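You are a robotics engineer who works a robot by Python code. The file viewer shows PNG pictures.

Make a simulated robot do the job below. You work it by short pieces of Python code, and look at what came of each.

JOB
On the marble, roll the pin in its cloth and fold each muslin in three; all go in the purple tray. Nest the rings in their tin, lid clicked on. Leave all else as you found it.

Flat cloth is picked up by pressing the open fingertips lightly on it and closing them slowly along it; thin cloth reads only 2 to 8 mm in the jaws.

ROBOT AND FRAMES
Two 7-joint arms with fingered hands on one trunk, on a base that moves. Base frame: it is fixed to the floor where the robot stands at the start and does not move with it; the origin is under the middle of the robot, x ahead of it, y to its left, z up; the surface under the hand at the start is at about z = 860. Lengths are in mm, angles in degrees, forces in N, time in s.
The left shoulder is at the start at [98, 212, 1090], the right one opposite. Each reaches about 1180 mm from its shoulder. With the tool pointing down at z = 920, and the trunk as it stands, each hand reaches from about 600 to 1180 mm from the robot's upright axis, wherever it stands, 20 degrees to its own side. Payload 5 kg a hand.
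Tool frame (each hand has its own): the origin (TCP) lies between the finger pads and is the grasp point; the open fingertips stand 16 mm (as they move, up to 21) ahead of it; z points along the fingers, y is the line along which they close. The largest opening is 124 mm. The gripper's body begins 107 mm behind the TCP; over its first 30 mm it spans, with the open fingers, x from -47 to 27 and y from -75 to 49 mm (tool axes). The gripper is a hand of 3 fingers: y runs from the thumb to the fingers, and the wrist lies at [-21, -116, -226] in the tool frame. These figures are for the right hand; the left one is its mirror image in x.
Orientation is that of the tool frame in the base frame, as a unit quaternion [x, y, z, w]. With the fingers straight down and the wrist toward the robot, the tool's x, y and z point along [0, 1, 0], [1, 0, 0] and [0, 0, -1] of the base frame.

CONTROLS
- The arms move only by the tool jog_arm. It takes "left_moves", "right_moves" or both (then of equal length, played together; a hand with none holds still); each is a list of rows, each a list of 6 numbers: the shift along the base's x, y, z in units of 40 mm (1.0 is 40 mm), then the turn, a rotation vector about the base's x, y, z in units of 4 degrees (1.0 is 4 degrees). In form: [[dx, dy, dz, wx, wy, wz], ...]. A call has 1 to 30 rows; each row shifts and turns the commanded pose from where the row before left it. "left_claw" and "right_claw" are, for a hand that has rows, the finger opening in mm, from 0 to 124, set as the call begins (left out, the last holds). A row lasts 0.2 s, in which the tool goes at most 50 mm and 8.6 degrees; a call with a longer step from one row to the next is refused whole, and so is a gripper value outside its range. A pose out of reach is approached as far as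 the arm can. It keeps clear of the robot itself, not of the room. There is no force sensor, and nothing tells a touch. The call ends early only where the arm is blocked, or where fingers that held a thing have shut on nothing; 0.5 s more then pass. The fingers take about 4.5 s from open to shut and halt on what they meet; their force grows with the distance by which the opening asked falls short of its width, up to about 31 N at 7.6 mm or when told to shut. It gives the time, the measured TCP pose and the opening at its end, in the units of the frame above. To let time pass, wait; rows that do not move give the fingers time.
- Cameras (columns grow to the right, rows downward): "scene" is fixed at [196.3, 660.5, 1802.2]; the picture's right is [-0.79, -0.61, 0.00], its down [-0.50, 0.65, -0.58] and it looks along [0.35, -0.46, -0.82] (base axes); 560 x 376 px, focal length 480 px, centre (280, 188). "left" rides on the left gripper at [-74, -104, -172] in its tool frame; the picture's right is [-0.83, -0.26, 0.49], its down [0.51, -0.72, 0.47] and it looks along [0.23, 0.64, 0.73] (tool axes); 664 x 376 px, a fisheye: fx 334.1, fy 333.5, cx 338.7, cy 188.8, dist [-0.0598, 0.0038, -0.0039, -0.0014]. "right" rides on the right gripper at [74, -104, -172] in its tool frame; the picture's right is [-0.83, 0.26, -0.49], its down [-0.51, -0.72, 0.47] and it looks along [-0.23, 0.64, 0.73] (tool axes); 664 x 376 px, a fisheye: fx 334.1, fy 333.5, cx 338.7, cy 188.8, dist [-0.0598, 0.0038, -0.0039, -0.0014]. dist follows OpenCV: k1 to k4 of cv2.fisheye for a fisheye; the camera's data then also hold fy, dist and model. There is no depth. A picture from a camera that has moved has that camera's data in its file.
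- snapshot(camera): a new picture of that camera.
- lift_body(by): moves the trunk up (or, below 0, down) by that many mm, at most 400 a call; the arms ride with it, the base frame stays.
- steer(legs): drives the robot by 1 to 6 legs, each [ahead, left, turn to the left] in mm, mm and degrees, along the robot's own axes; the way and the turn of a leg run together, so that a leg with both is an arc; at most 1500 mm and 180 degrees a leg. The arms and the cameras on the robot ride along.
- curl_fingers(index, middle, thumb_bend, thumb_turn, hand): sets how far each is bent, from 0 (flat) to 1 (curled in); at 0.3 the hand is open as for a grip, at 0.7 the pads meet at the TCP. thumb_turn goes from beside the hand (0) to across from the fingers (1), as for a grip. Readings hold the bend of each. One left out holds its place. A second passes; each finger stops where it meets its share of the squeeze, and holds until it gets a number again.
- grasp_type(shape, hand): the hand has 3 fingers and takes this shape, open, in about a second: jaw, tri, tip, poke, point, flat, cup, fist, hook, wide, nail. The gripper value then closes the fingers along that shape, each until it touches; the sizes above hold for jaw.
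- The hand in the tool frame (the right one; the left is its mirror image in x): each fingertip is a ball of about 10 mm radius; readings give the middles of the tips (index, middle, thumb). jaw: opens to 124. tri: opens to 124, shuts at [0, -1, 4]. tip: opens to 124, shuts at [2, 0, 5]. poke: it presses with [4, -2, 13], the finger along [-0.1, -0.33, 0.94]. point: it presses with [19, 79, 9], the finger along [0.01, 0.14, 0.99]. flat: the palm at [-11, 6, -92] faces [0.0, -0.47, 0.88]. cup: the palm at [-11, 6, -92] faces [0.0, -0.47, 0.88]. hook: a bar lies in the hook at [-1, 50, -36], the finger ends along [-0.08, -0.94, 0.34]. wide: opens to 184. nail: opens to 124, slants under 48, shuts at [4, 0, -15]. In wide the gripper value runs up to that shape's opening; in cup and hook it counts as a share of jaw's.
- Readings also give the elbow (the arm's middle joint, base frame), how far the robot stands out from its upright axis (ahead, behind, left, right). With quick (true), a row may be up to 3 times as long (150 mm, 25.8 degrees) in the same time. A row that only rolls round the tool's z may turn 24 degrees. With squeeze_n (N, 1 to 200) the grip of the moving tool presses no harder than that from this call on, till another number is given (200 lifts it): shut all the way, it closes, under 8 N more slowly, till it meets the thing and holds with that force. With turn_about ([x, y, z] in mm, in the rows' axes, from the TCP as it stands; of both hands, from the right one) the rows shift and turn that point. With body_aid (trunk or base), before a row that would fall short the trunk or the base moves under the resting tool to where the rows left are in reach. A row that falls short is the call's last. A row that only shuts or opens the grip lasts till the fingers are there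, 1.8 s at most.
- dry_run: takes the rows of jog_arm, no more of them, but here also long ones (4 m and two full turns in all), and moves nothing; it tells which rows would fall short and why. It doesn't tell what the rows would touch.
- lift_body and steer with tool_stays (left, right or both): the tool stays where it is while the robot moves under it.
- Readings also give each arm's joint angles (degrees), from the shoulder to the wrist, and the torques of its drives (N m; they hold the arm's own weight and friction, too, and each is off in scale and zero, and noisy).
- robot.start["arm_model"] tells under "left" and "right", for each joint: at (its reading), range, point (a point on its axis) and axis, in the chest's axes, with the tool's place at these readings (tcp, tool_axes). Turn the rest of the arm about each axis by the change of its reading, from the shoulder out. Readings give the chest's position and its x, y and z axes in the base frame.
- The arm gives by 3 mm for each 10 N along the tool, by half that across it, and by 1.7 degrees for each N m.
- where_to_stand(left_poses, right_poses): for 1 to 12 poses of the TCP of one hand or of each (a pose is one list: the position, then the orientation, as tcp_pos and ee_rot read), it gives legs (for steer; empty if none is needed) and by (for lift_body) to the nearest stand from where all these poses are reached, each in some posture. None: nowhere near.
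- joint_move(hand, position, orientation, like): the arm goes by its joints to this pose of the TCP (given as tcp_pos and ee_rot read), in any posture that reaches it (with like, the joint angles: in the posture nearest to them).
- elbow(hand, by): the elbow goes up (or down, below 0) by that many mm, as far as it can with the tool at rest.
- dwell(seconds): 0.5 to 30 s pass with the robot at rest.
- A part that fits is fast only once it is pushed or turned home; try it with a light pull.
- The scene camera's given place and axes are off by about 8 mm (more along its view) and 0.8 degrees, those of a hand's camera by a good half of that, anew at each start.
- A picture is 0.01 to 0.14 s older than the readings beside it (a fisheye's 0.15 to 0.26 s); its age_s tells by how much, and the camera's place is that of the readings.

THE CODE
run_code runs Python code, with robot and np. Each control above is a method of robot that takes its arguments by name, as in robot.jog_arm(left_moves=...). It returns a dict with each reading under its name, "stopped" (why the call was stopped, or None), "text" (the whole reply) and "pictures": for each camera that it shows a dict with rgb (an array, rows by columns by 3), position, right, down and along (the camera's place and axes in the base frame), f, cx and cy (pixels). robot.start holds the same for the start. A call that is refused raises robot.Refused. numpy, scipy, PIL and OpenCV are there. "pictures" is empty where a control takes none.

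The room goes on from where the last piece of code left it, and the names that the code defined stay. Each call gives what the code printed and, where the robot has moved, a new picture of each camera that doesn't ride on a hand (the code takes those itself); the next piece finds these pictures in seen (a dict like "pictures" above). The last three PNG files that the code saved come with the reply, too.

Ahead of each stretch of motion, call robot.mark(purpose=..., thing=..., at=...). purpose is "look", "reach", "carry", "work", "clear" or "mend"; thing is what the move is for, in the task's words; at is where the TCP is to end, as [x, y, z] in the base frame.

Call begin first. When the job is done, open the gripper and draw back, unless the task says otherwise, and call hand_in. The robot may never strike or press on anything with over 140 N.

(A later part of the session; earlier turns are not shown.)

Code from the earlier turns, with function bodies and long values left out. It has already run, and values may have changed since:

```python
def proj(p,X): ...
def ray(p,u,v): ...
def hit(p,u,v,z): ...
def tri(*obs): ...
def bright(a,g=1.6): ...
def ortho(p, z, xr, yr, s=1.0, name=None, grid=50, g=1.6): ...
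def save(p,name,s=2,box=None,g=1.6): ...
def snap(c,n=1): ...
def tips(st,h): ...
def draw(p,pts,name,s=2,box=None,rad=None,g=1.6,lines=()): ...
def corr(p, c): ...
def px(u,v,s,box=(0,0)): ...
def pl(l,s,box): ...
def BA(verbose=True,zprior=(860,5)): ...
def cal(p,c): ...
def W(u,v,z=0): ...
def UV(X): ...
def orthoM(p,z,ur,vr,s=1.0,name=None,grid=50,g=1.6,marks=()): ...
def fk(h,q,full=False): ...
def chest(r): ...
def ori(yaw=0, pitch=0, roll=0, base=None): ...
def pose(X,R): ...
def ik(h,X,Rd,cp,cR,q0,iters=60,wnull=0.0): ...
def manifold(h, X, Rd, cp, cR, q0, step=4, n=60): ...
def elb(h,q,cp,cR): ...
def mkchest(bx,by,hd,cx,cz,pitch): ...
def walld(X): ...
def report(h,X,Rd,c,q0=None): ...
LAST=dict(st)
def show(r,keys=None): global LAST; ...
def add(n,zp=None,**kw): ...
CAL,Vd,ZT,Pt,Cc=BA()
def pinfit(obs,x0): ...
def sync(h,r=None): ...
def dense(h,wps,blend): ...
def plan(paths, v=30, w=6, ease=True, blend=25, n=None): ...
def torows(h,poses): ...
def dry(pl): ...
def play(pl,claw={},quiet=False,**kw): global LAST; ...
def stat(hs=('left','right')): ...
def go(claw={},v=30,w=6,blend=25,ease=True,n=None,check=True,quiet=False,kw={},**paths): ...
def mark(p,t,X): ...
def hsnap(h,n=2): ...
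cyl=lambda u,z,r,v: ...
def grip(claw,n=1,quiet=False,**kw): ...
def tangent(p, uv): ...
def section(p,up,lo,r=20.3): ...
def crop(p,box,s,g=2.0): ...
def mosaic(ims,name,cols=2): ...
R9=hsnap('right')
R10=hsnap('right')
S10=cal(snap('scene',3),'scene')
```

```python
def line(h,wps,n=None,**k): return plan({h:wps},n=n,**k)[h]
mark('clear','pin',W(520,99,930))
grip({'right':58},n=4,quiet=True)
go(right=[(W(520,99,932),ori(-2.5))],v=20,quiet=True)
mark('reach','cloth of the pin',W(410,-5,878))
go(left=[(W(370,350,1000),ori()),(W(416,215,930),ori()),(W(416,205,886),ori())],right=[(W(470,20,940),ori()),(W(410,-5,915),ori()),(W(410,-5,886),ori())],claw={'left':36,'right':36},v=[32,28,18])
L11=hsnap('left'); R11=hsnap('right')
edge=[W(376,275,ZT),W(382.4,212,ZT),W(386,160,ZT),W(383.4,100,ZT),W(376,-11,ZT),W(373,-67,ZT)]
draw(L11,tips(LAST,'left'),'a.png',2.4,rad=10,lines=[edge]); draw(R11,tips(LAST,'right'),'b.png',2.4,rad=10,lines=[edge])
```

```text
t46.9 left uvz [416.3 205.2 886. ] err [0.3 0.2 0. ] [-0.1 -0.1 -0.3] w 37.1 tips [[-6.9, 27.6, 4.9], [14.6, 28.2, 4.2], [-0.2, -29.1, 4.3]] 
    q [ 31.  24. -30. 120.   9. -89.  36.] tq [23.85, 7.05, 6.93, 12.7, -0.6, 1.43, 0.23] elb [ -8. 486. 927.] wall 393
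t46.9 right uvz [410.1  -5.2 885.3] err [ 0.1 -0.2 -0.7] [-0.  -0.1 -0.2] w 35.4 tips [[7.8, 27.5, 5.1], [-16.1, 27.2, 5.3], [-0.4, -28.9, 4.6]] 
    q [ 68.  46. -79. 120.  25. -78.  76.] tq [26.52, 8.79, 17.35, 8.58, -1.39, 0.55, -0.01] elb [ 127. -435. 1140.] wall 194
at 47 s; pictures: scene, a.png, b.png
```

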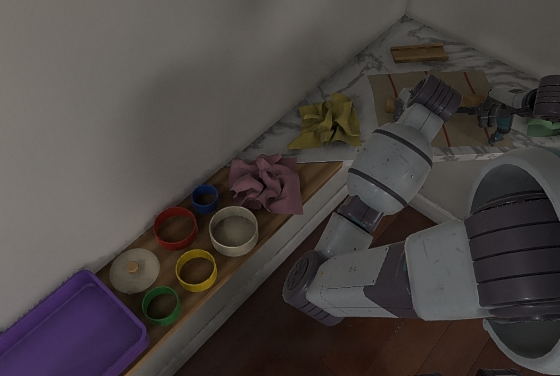

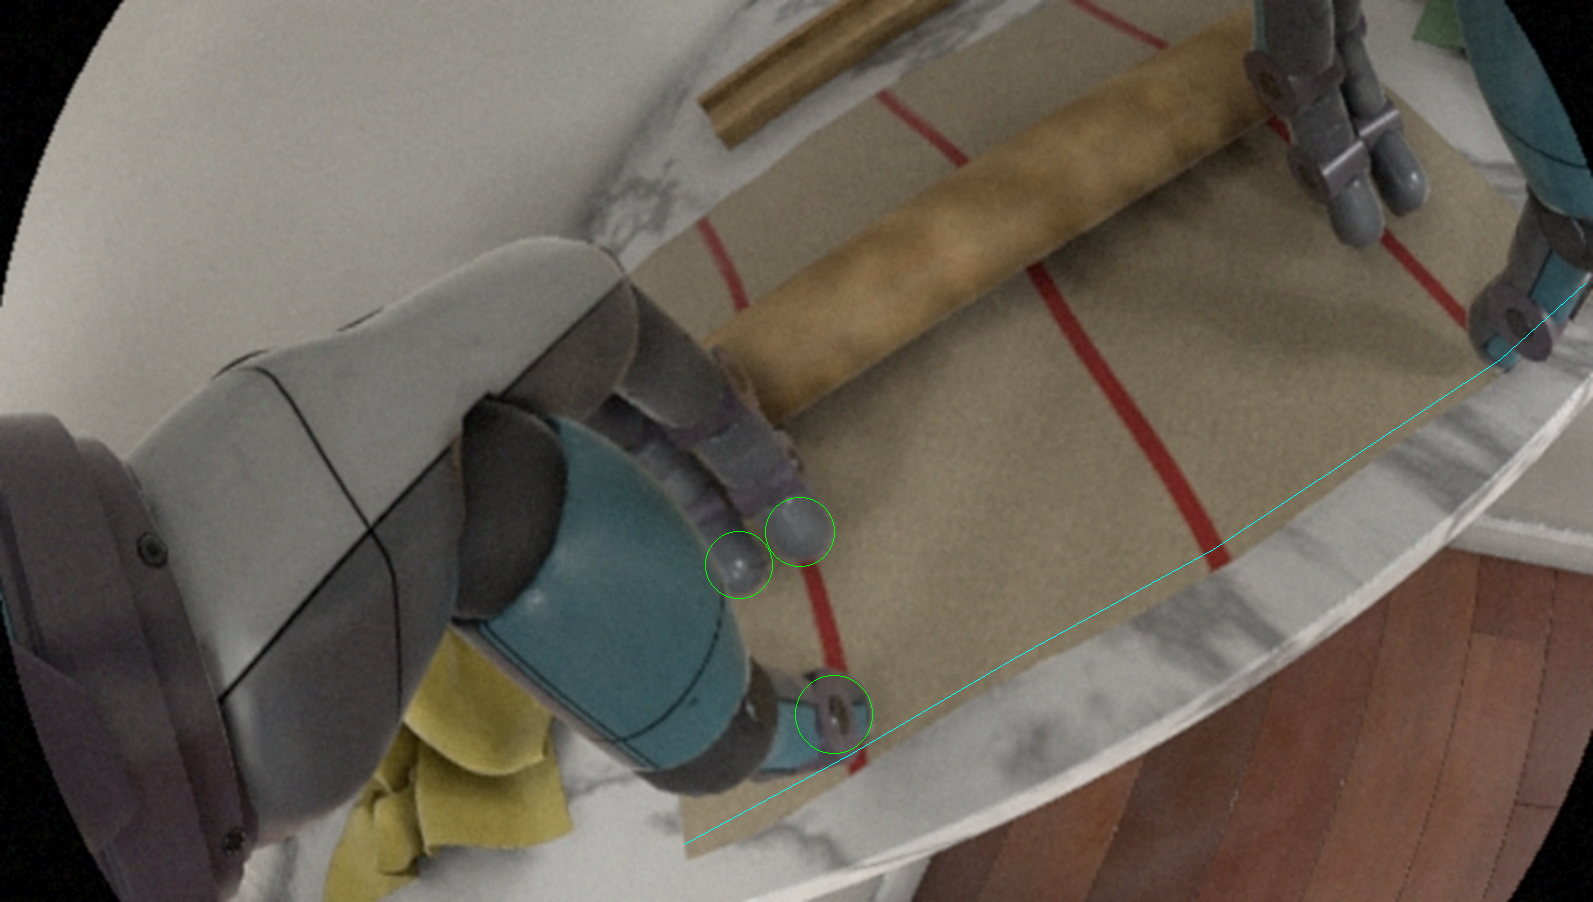

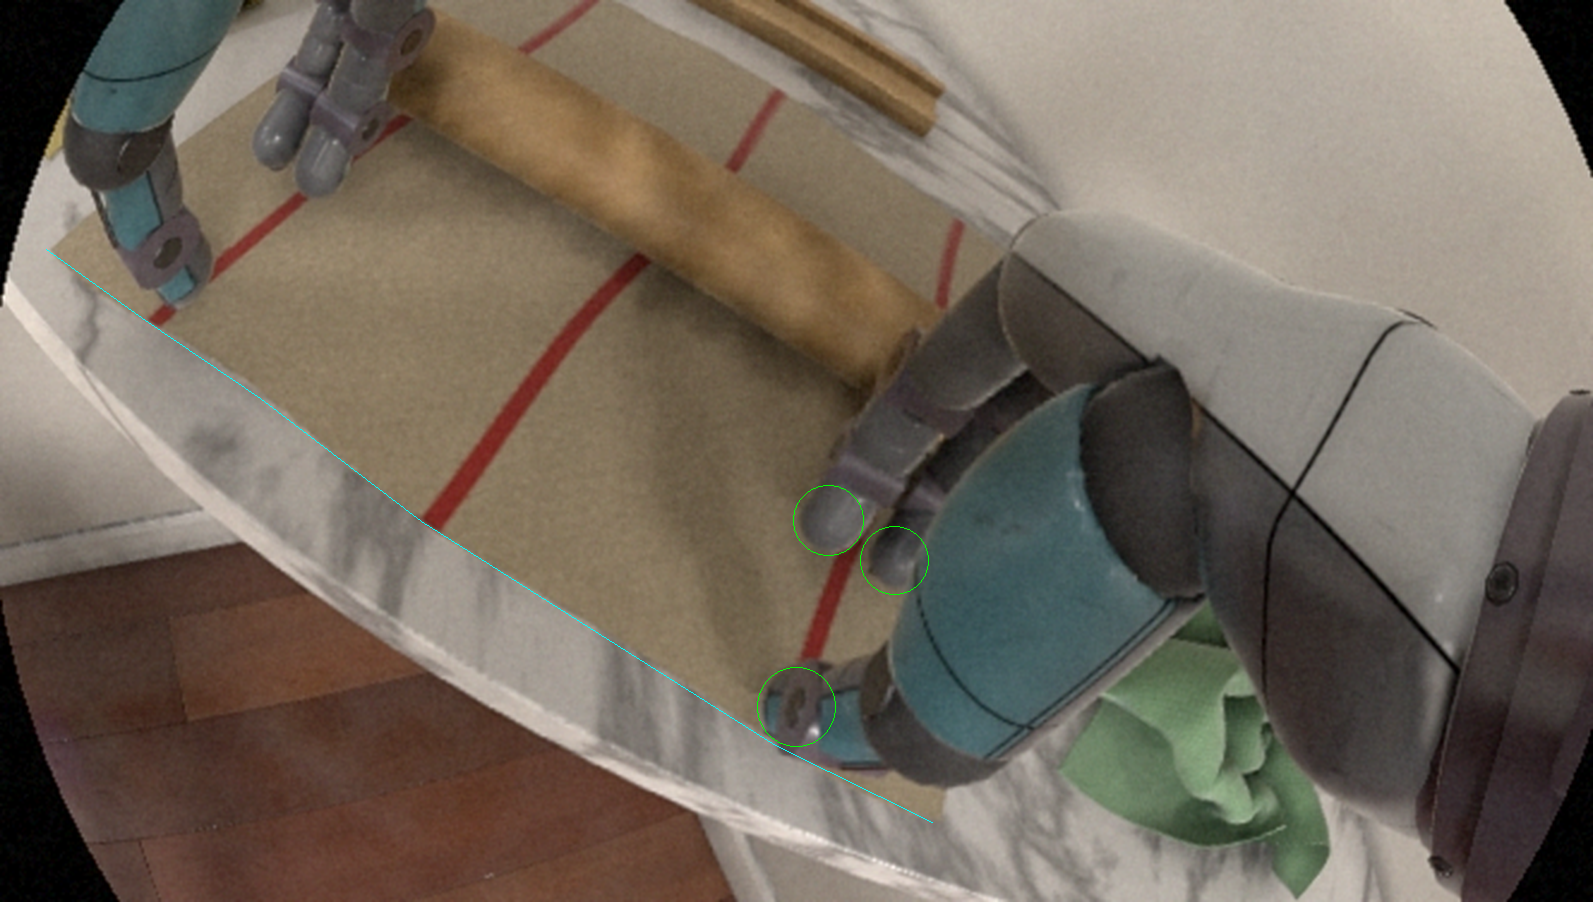

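```python
go(left=[(W(413.5,205,877),ori())],right=[(W(411.5,-5,877),ori())],v=5,check=False)
```

```text
t47.8 left uvz [413.4 205.  880. ] err [-0.1 -0.   3. ] [-0.2 -0.3 -0.2] w 37.4 tips [[-7.7, 27.7, 5.0], [14.6, 28.2, 4.2], [0.2, -28.5, 2.8]] 
    q [ 30.  24. -30. 120.   8. -88.  37.] tq [18.98, 8.1, 4.35, 10.77, -0.2, 0.26, 0.18] elb [-14. 486. 926.] wall 397
t47.8 right uvz [411.   -5.1 878.6] err [-0.5 -0.1  1.6] [ 0.2 -0.2 -0.2] w 35.7 tips [[7.8, 27.5, 5.1], [-16.1, 27.2, 5.3], [-0.4, -28.9, 4.6]] 
    q [ 68.  46. -80. 119.  24. -77.  76.] tq [23.68, 8.24, 15.27, 8.28, -0.81, 0.35, -0.03] elb [ 125. -434. 1137.] wall 196
at 48 s; pictures: scene
```

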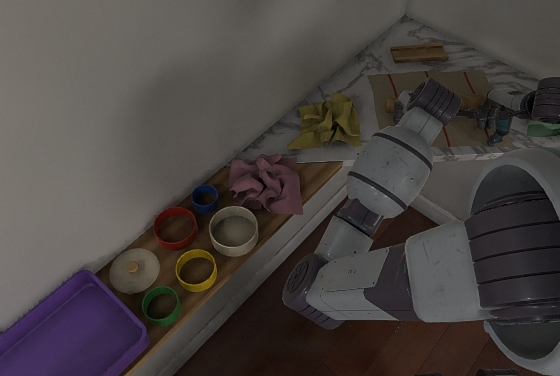

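```python
mark('work','cloth of the pin',W(560,-5,900))
grip({'left':0,'right':0},n=8,squeeze_n=25)
L12=hsnap('left'); R12=hsnap('right')
save(L12,'a.png',2.4); save(R12,'b.png',2.4)
```

```text
t51.7 left uvz [413.  203.9 880.7] err [-0.5 -1.1  3.7] [-0.2 -0.2 -0.2] w 0.0 tips [[-8.9, 5.7, 6.0], [15.5, 4.3, 5.7], [1.4, -8.9, 3.9]] 
    q [ 30.  24. -30. 120.   8. -89.  37.] tq [20.53, 7.42, 5.54, 8.93, -0.61, 0.27, 0.05] elb [-14. 486. 925.] wall 397
t51.7 right uvz [411.2  -4.6 879. ] err [-0.3  0.4  2. ] [ 0.1 -0.1 -0.1] w 0.0 tips [[10.1, 3.8, 5.0], [-17.0, -1.5, 3.9], [0.3, -10.6, 4.4]] 
    q [ 68.  46. -79. 119.  24. -77.  76.] tq [24.6, 8.5, 15.36, 7.64, -0.99, 0.32, -0.16] elb [ 127. -434. 1137.] wall 196
at 52 s; pictures: scene, a.png, b.png
```

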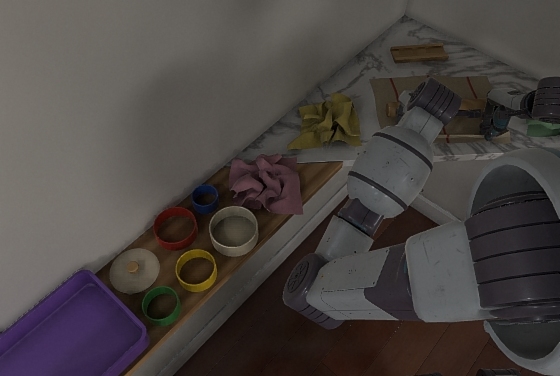

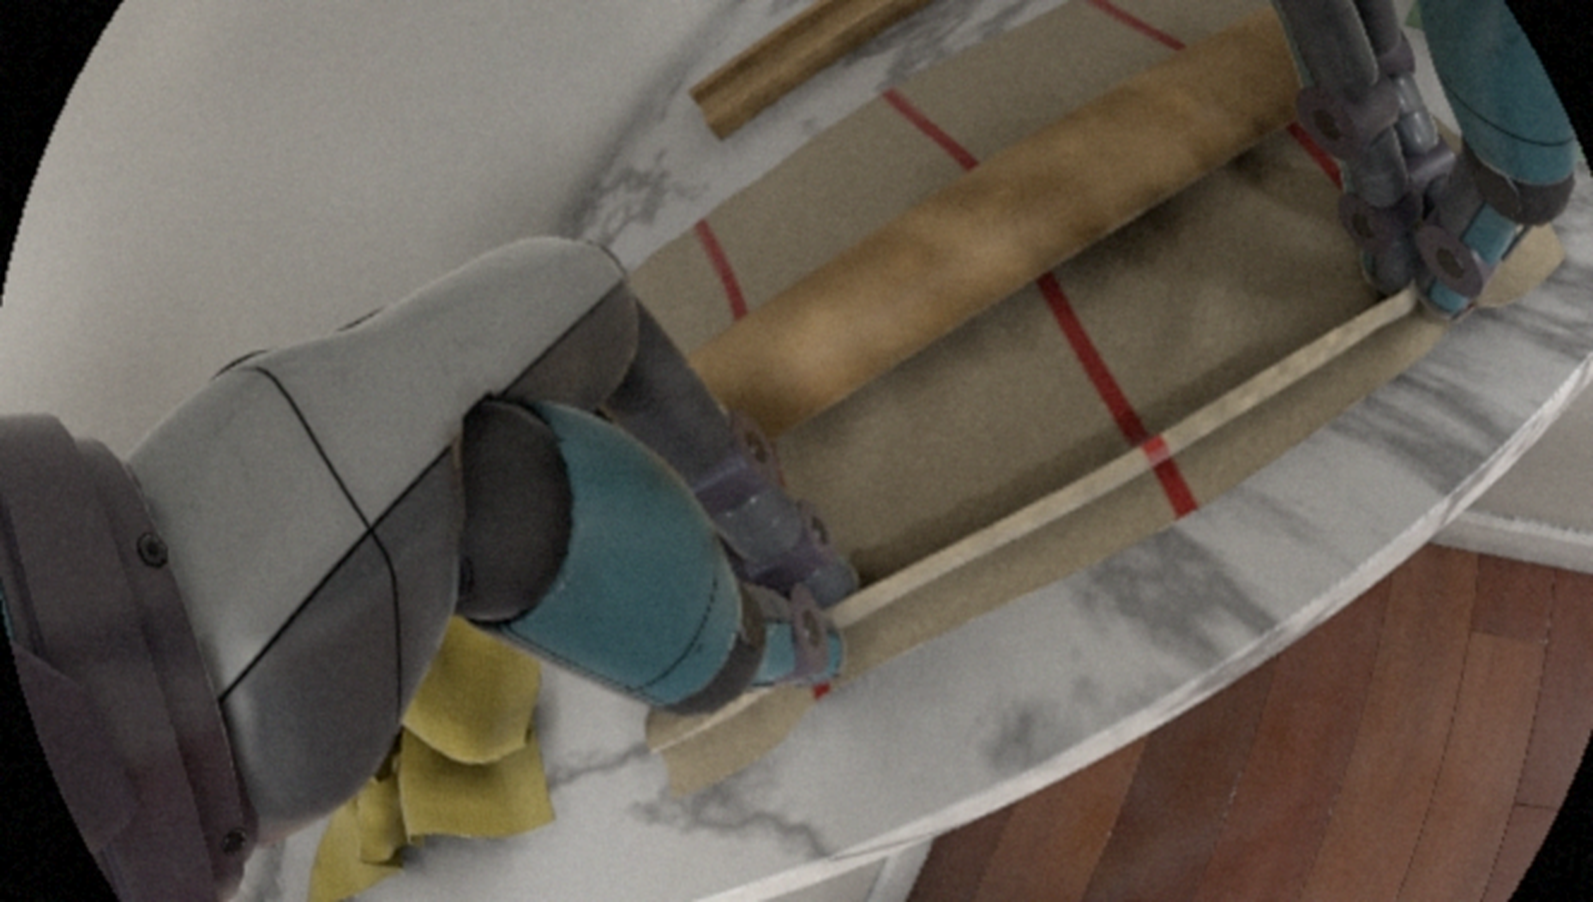

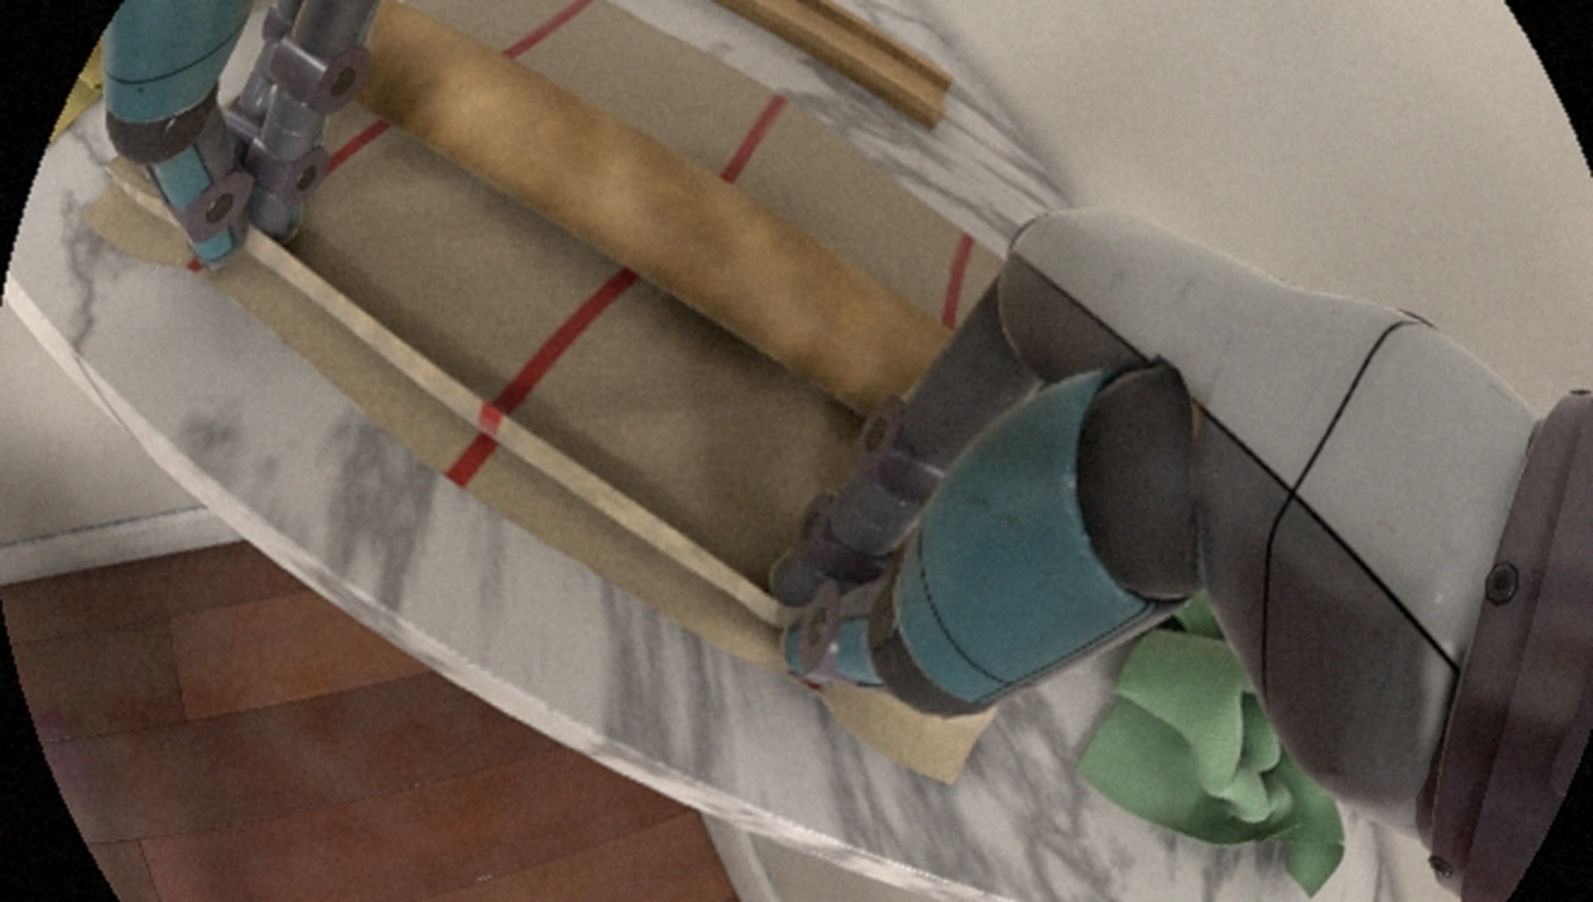

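```python
print(section(R12,px(420,12,2.4),px(390,124,2.4))); print(section(R12,px(726,182,2.4),px(630,268,2.4))); print(section(R12,px(945,328,2.4),px(865,415,2.4)))
print(section(L12,px(742,318,2.4),px(790,428,2.4))); print(section(L12,px(1185,48,2.4),px(1290,122,2.4)))
print('far edge',UV(hit(R12,*px(783,97,2.4),ZT)),UV(hit(R12,*px(968,238,2.4),ZT)),UV(hit(L12,*px(700,221,2.4),ZT)))
print('near edge',UV(tri((R12,*px(454,482,2.4)),(L12,*px(1187,515,2.4)))[0]),'ridge',UV(tri((R12,*px(492,408,2.4)),(L12,*px(1150,440,2.4)))[0]))
```

```text
(np.float64(49.6), np.float64(267.1), [(882, np.float64(503.5), np.float64(19.6)), (885, np.float64(500.0), np.float64(19.3)), (888, np.float64(496.5), np.float64(18.9)), (891, np.float64(493.0), np.float64(18.6))])
(np.float64(49.5), np.float64(264.3), [(882, np.float64(502.9), np.float64(19.8)), (885, np.float64(499.4), np.float64(19.4)), (888, np.float64(495.9), np.float64(19.1)), (891, np.float64(492.4), np.float64(18.7))])
(np.float64(49.4), np.float64(268.0), [(882, np.float64(502.1), np.float64(19.5)), (885, np.float64(498.6), np.float64(19.1)), (888, np.float64(495.1), np.float64(18.8)), (891, np.float64(491.7), np.float64(18.4))])
(np.float64(48.3), np.float64(267.6), [(882, np.float64(499.2), np.float64(19.6)), (885, np.float64(495.8), np.float64(19.2)), (888, np.float64(492.5), np.float64(18.9)), (891, np.float64(489.1), np.float64(18.5))])
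(np.float64(48.2), np.float64(261.4), [(882, np.float64(499.0), np.float64(20.0)), (885, np.float64(495.6), np.float64(19.7)), (888, np.float64(492.3), np.float64(19.3)), (891, np.float64(488.9), np.float64(19.0))])
far edge [649.7  87.8 861.6] [635.2 -23.4 861.6] [643.  201.7 861.6]
near edge [397.   99.2 853.8] ridge [413.2  99.1 871. ]
at 52 s; pictures: none, as the robot has not moved
```

```python
OFF={'left':np.array([-3.5,0,1.0]),'right':np.zeros(3)}   # told minus common frame, in (u,v,z)
def H(h,u,v,z): o=OFF[h]; return W(u+o[0],v+o[1],z+o[2])
arc=[(418,898,0),(450,935,-5),(490,945,-10),(525,935,-15),(545,922,-20),(553,908,-20)]
go(left=[(H('left',u+2,205,z),ori(0,p)) for u,z,p in arc],right=[(H('right',u,-5,z),ori(0,p)) for u,z,p in arc],v=14,blend=15)
L13=hsnap('left'); R13=hsnap('right')
save(L13,'a.png',2.4); save(R13,'b.png',2.4)
```

```text
t58.9 left uvz [551.8 205.1 909.6] err [0.3 0.1 0.6] [ 0.1 -0.4 -0.3] w 0.0 tips [[-10.4, 4.6, 5.8], [15.5, 4.3, 5.7], [0.9, -8.3, 5.0]] 
    q [  53.   15.  -28.   88.   22. -100.   27.] tq [39.85, 4.73, 7.43, 12.7, -0.46, 0.66, 0.11] elb [151. 414. 998.] wall 331
t58.9 right uvz [552.7  -4.6 907.7] err [-0.3  0.4 -0.3] [0.2 0.3 0.1] w 0.0 tips [[10.2, 4.9, 6.6], [-17.0, -1.5, 3.9], [0.3, -8.5, 4.8]] 
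    q [ 79.  33. -74.  87.  56. -79.  52.] tq [38.52, 5.97, 18.83, 6.07, -0.88, 0.36, -0.2] elb [ 217. -348. 1172.] wall 192
at 59 s; pictures: scene, a.png, b.png
```

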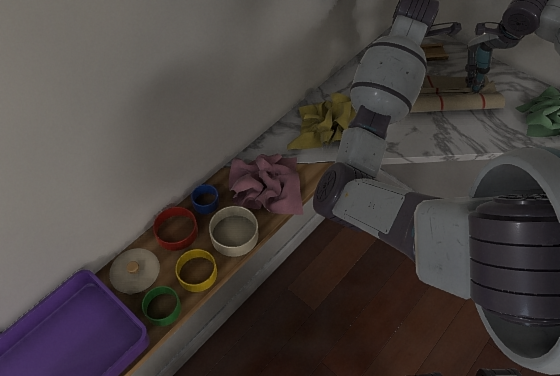

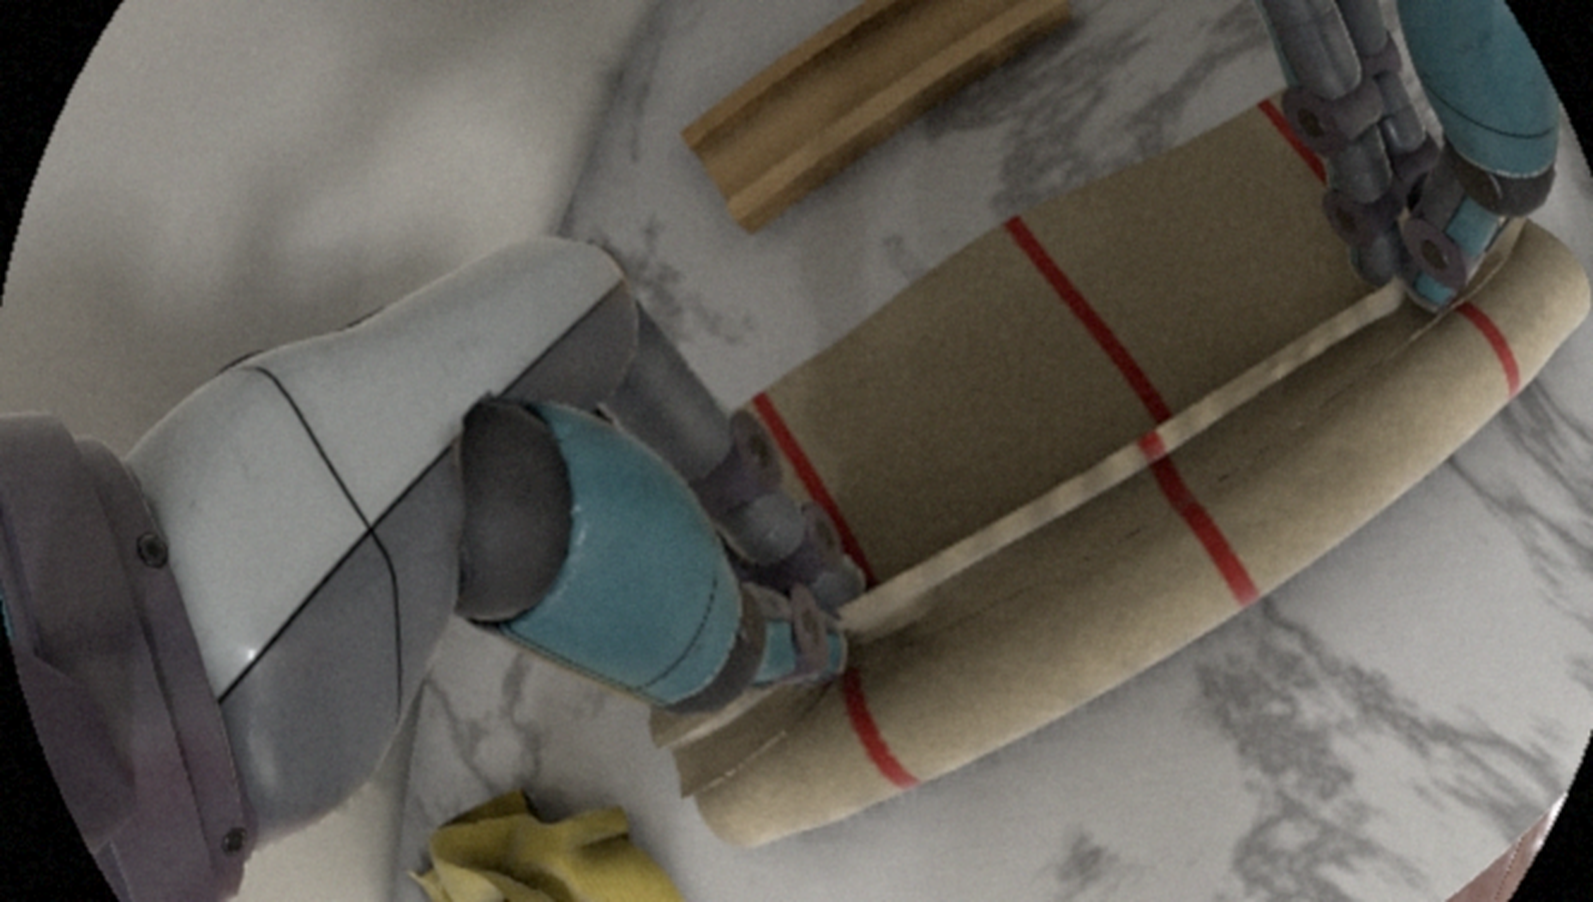

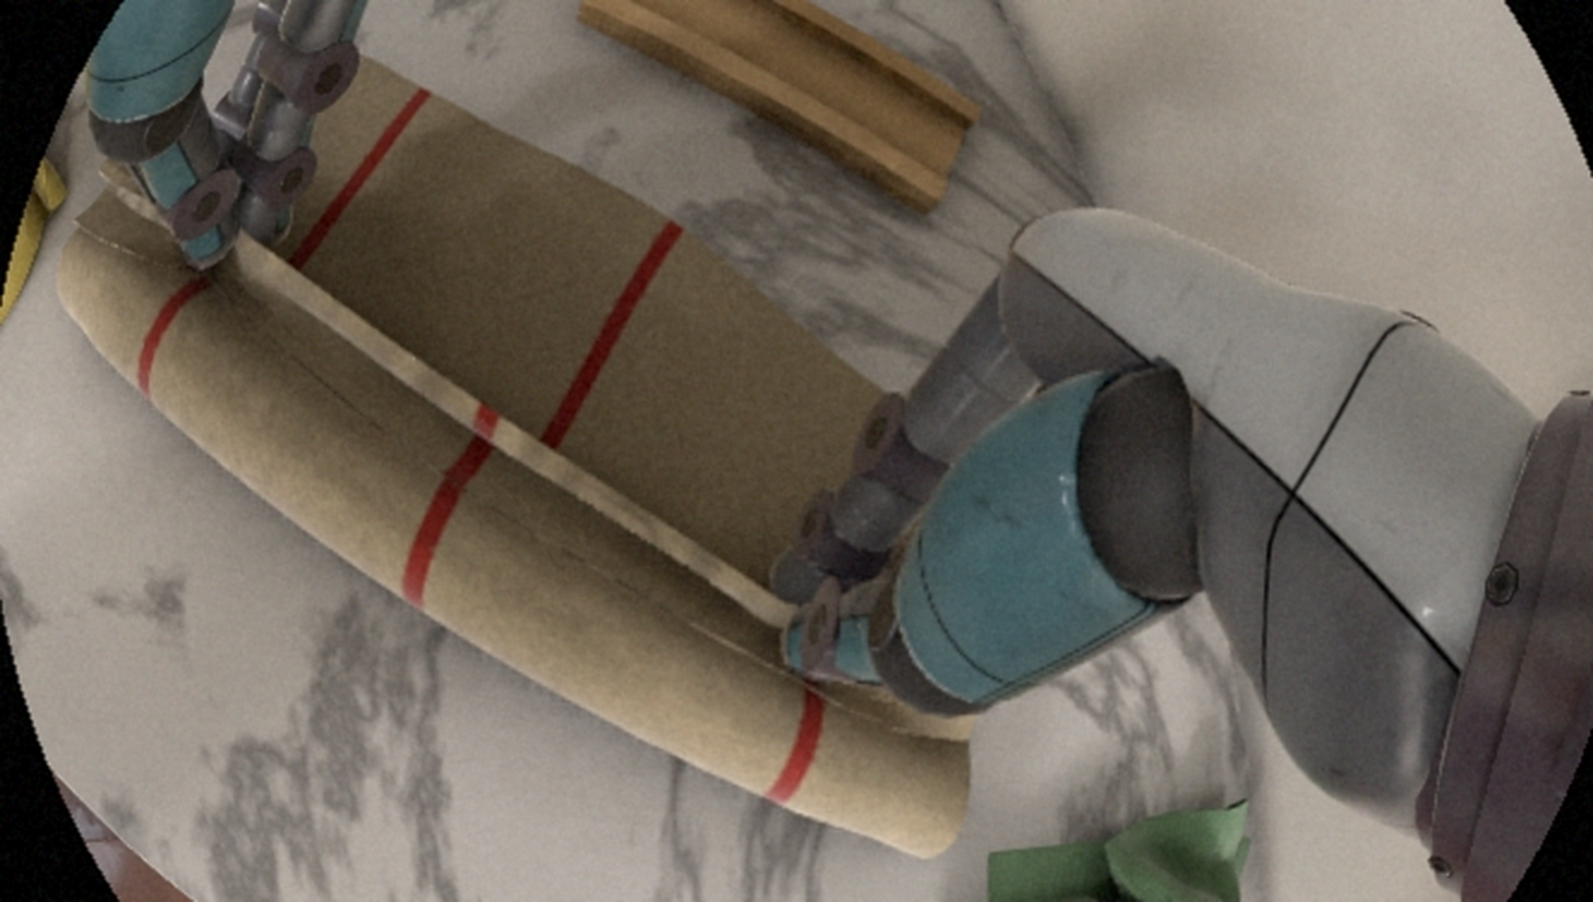

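```python
def tang(p,uv,z=883,r=21.5,side=1):
    o,d=tangent(p,px(*uv,2.4)); a=np.arctan2(d[0],-d[2]); u=o[0]+(o[2]-z)*np.tan(a)+side*r/np.cos(a); v=o[1]+d[1]*(z-o[2])/d[2]
    return round(u,1),round(v,1)
print(tang(R13,(145,397)),tang(R13,(413,606)),tang(R13,(776,801)),tang(L13,(908,787)),tang(L13,(1250,604)))
print('tail',UV(tri((R13,*px(455,478,2.4)),(L13,*px(1180,490,2.4)))[0]),'ridge',UV(tri((R13,*px(488,410,2.4)),(L13,*px(1148,438,2.4)))[0]))
arc=[(563,908,-20),(578,908,-20),(596,916,-20),(600,945,-12)]
go(left=[(H('left',u+2,205,z),ori(0,p)) for u,z,p in arc],right=[(H('right',u,-5,z),ori(0,p)) for u,z,p in arc],claw={'left':28,'right':28},v=[2.5,8,10,18],blend=10,ease=False)
L14=hsnap('left'); R14=hsnap('right')
save(L14,'a.png',2.4); save(R14,'b.png',2.4)
```

```text
(np.float64(520.6), np.float64(205.0)) (np.float64(519.3), np.float64(93.3)) (np.float64(518.5), np.float64(-23.7)) (np.float64(516.5), np.float64(207.3)) (np.float64(514.8), np.float64(96.3))
tail [532.4  99.2 891.2] ridge [549.8 100.  898.1]
t62.1 left uvz [598.4 204.7 947.2] err [-0.1 -0.3  1.2] [-0.2 -0.1 -0.2] w 31.0 tips [[-7.8, 24.5, 5.0], [15.1, 24.1, 4.6], [0.2, -25.4, 3.2]] 
    q [ 56.  14. -28.  87.  20. -95.  26.] tq [41.5, 2.64, 7.19, 12.44, -0.41, 1.0, 0.22] elb [ 169.  411. 1015.] wall 321
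t62.1 right uvz [599.9  -5.3 944.8] err [-0.1 -0.3 -0.2] [-0.1  0.2  0.1] w 29.9 tips [[8.5, 23.8, 4.2], [-15.4, 24.5, 4.0], [-0.2, -25.0, 3.5]] 
    q [ 81.  33. -74.  86.  51. -76.  52.] tq [40.1, 4.44, 19.71, 5.99, -0.71, 0.65, -0.19] elb [ 226. -345. 1188.] wall 188
at 62 s; pictures: scene, a.png, b.png
```

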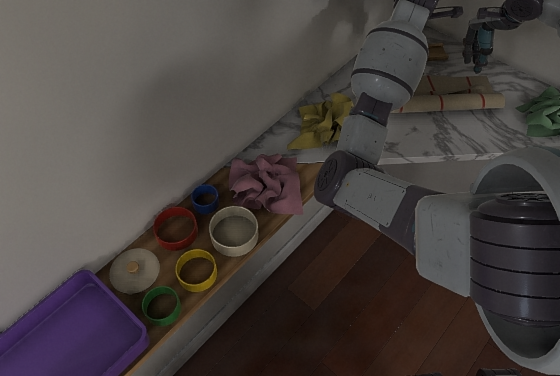

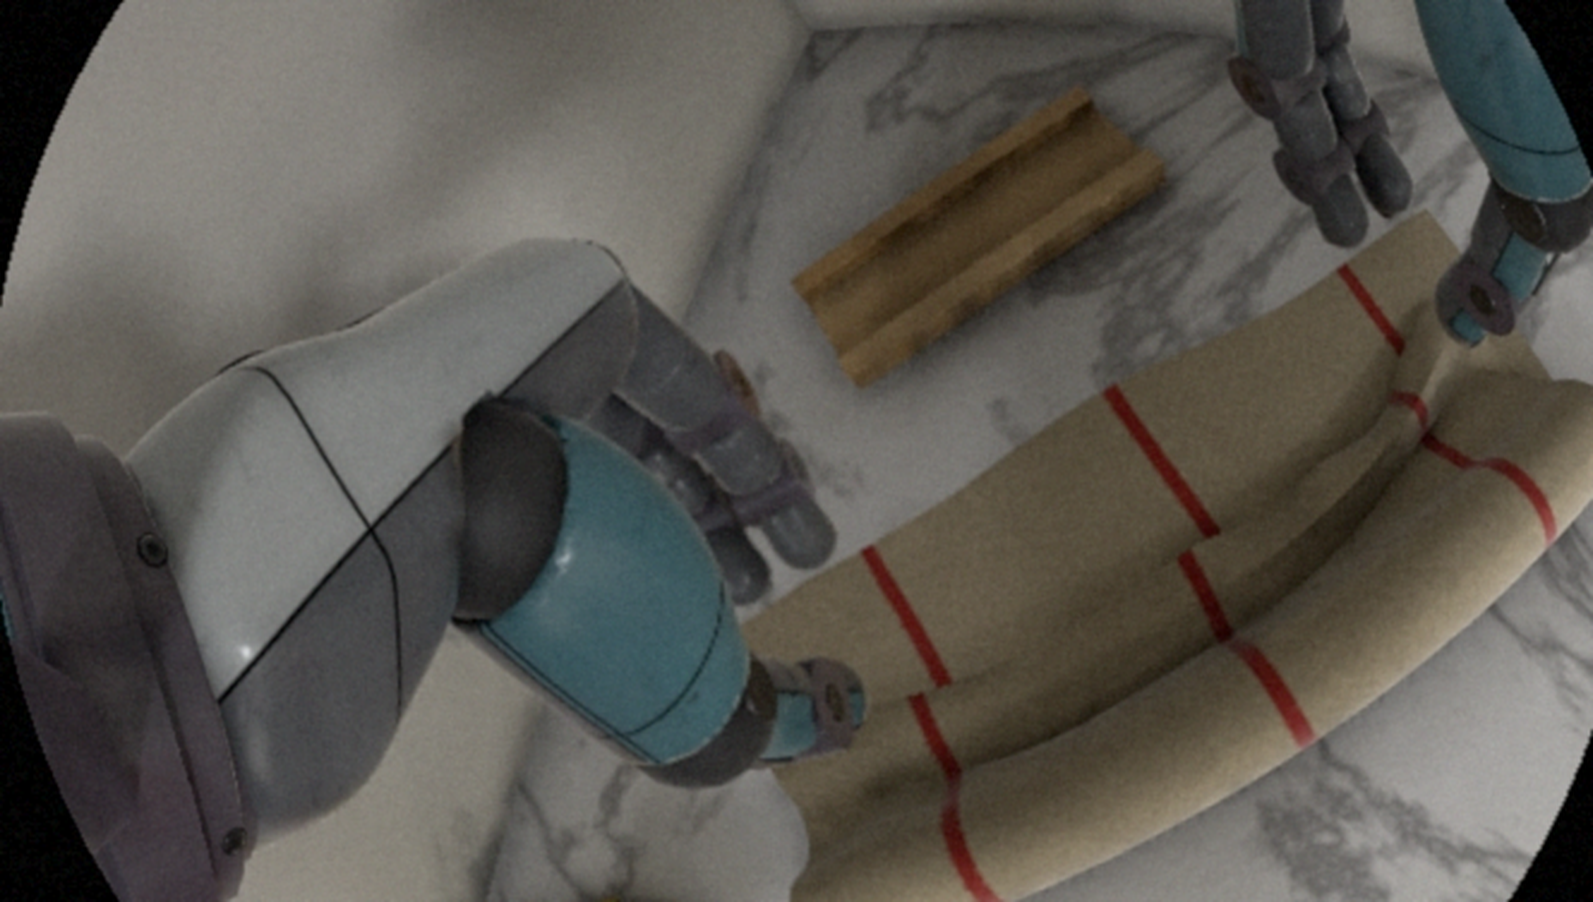

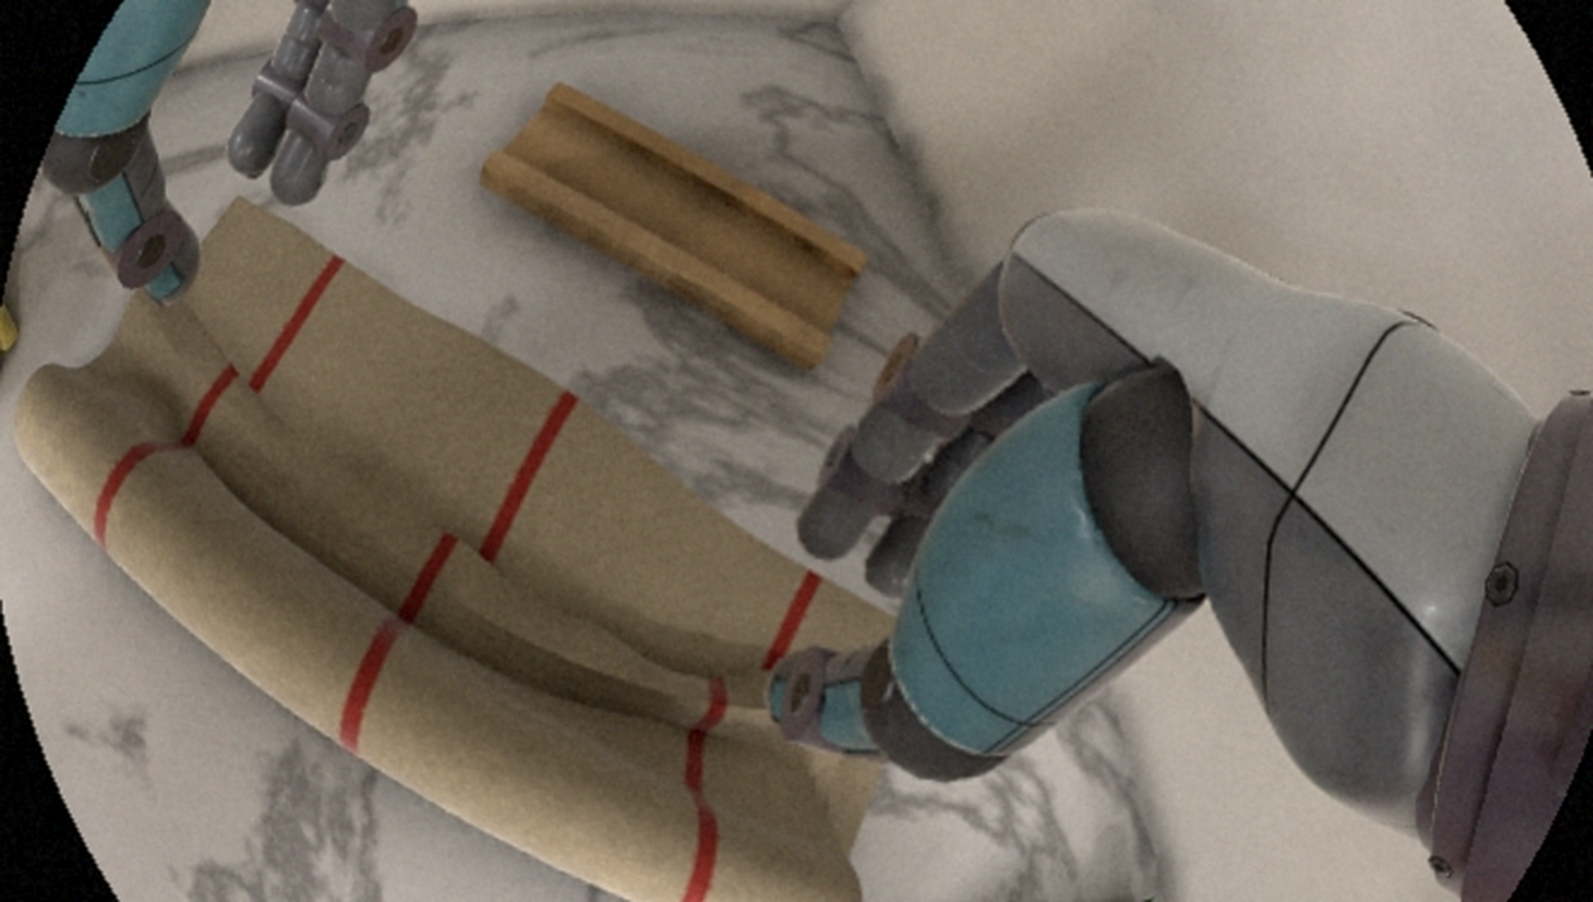

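```python
print(tang(R14,(100,546)),tang(R14,(348,748)),tang(L14,(1310,744)),tang(L14,(1552,540)))
for a,b in [((233,368),(913,697)),((449,536),(1183,556)),((717,679),(1394,398)),((340,259),(866,549)),((571,395),(1110,388)),((814,574),(1341,268))]:
    X,e=tri((R14,*px(*a,2.4)),(L14,*px(*b,2.4))); print(UV(X),e)
orthoM(R14,ZT,(450,820),(-120,320),3,'a.png'); orthoM(L14,ZT,(450,820),(-120,320),3,'b.png')
save(L14,'c.png',6,(470,60,664,280),g=2.0)
```

```text
(np.float64(522.5), np.float64(206.8)) (np.float64(521.9), np.float64(94.1)) (np.float64(517.0), np.float64(94.0)) (np.float64(516.7), np.float64(-22.6))
[583.  209.8 856.5] [2.7 2.7]
[578.   99.7 859.6] [2.5 2.5]
[581.8  -8.5 853.2] [2.9 2.9]
[646.9 204.3 848.7] [2.7 2.7]
[648.6  88.9 855.1] [2.4 2.4]
[637.  -26.  854.1] [2.2 2.2]
at 62 s; pictures: a.png, b.png, c.png
```

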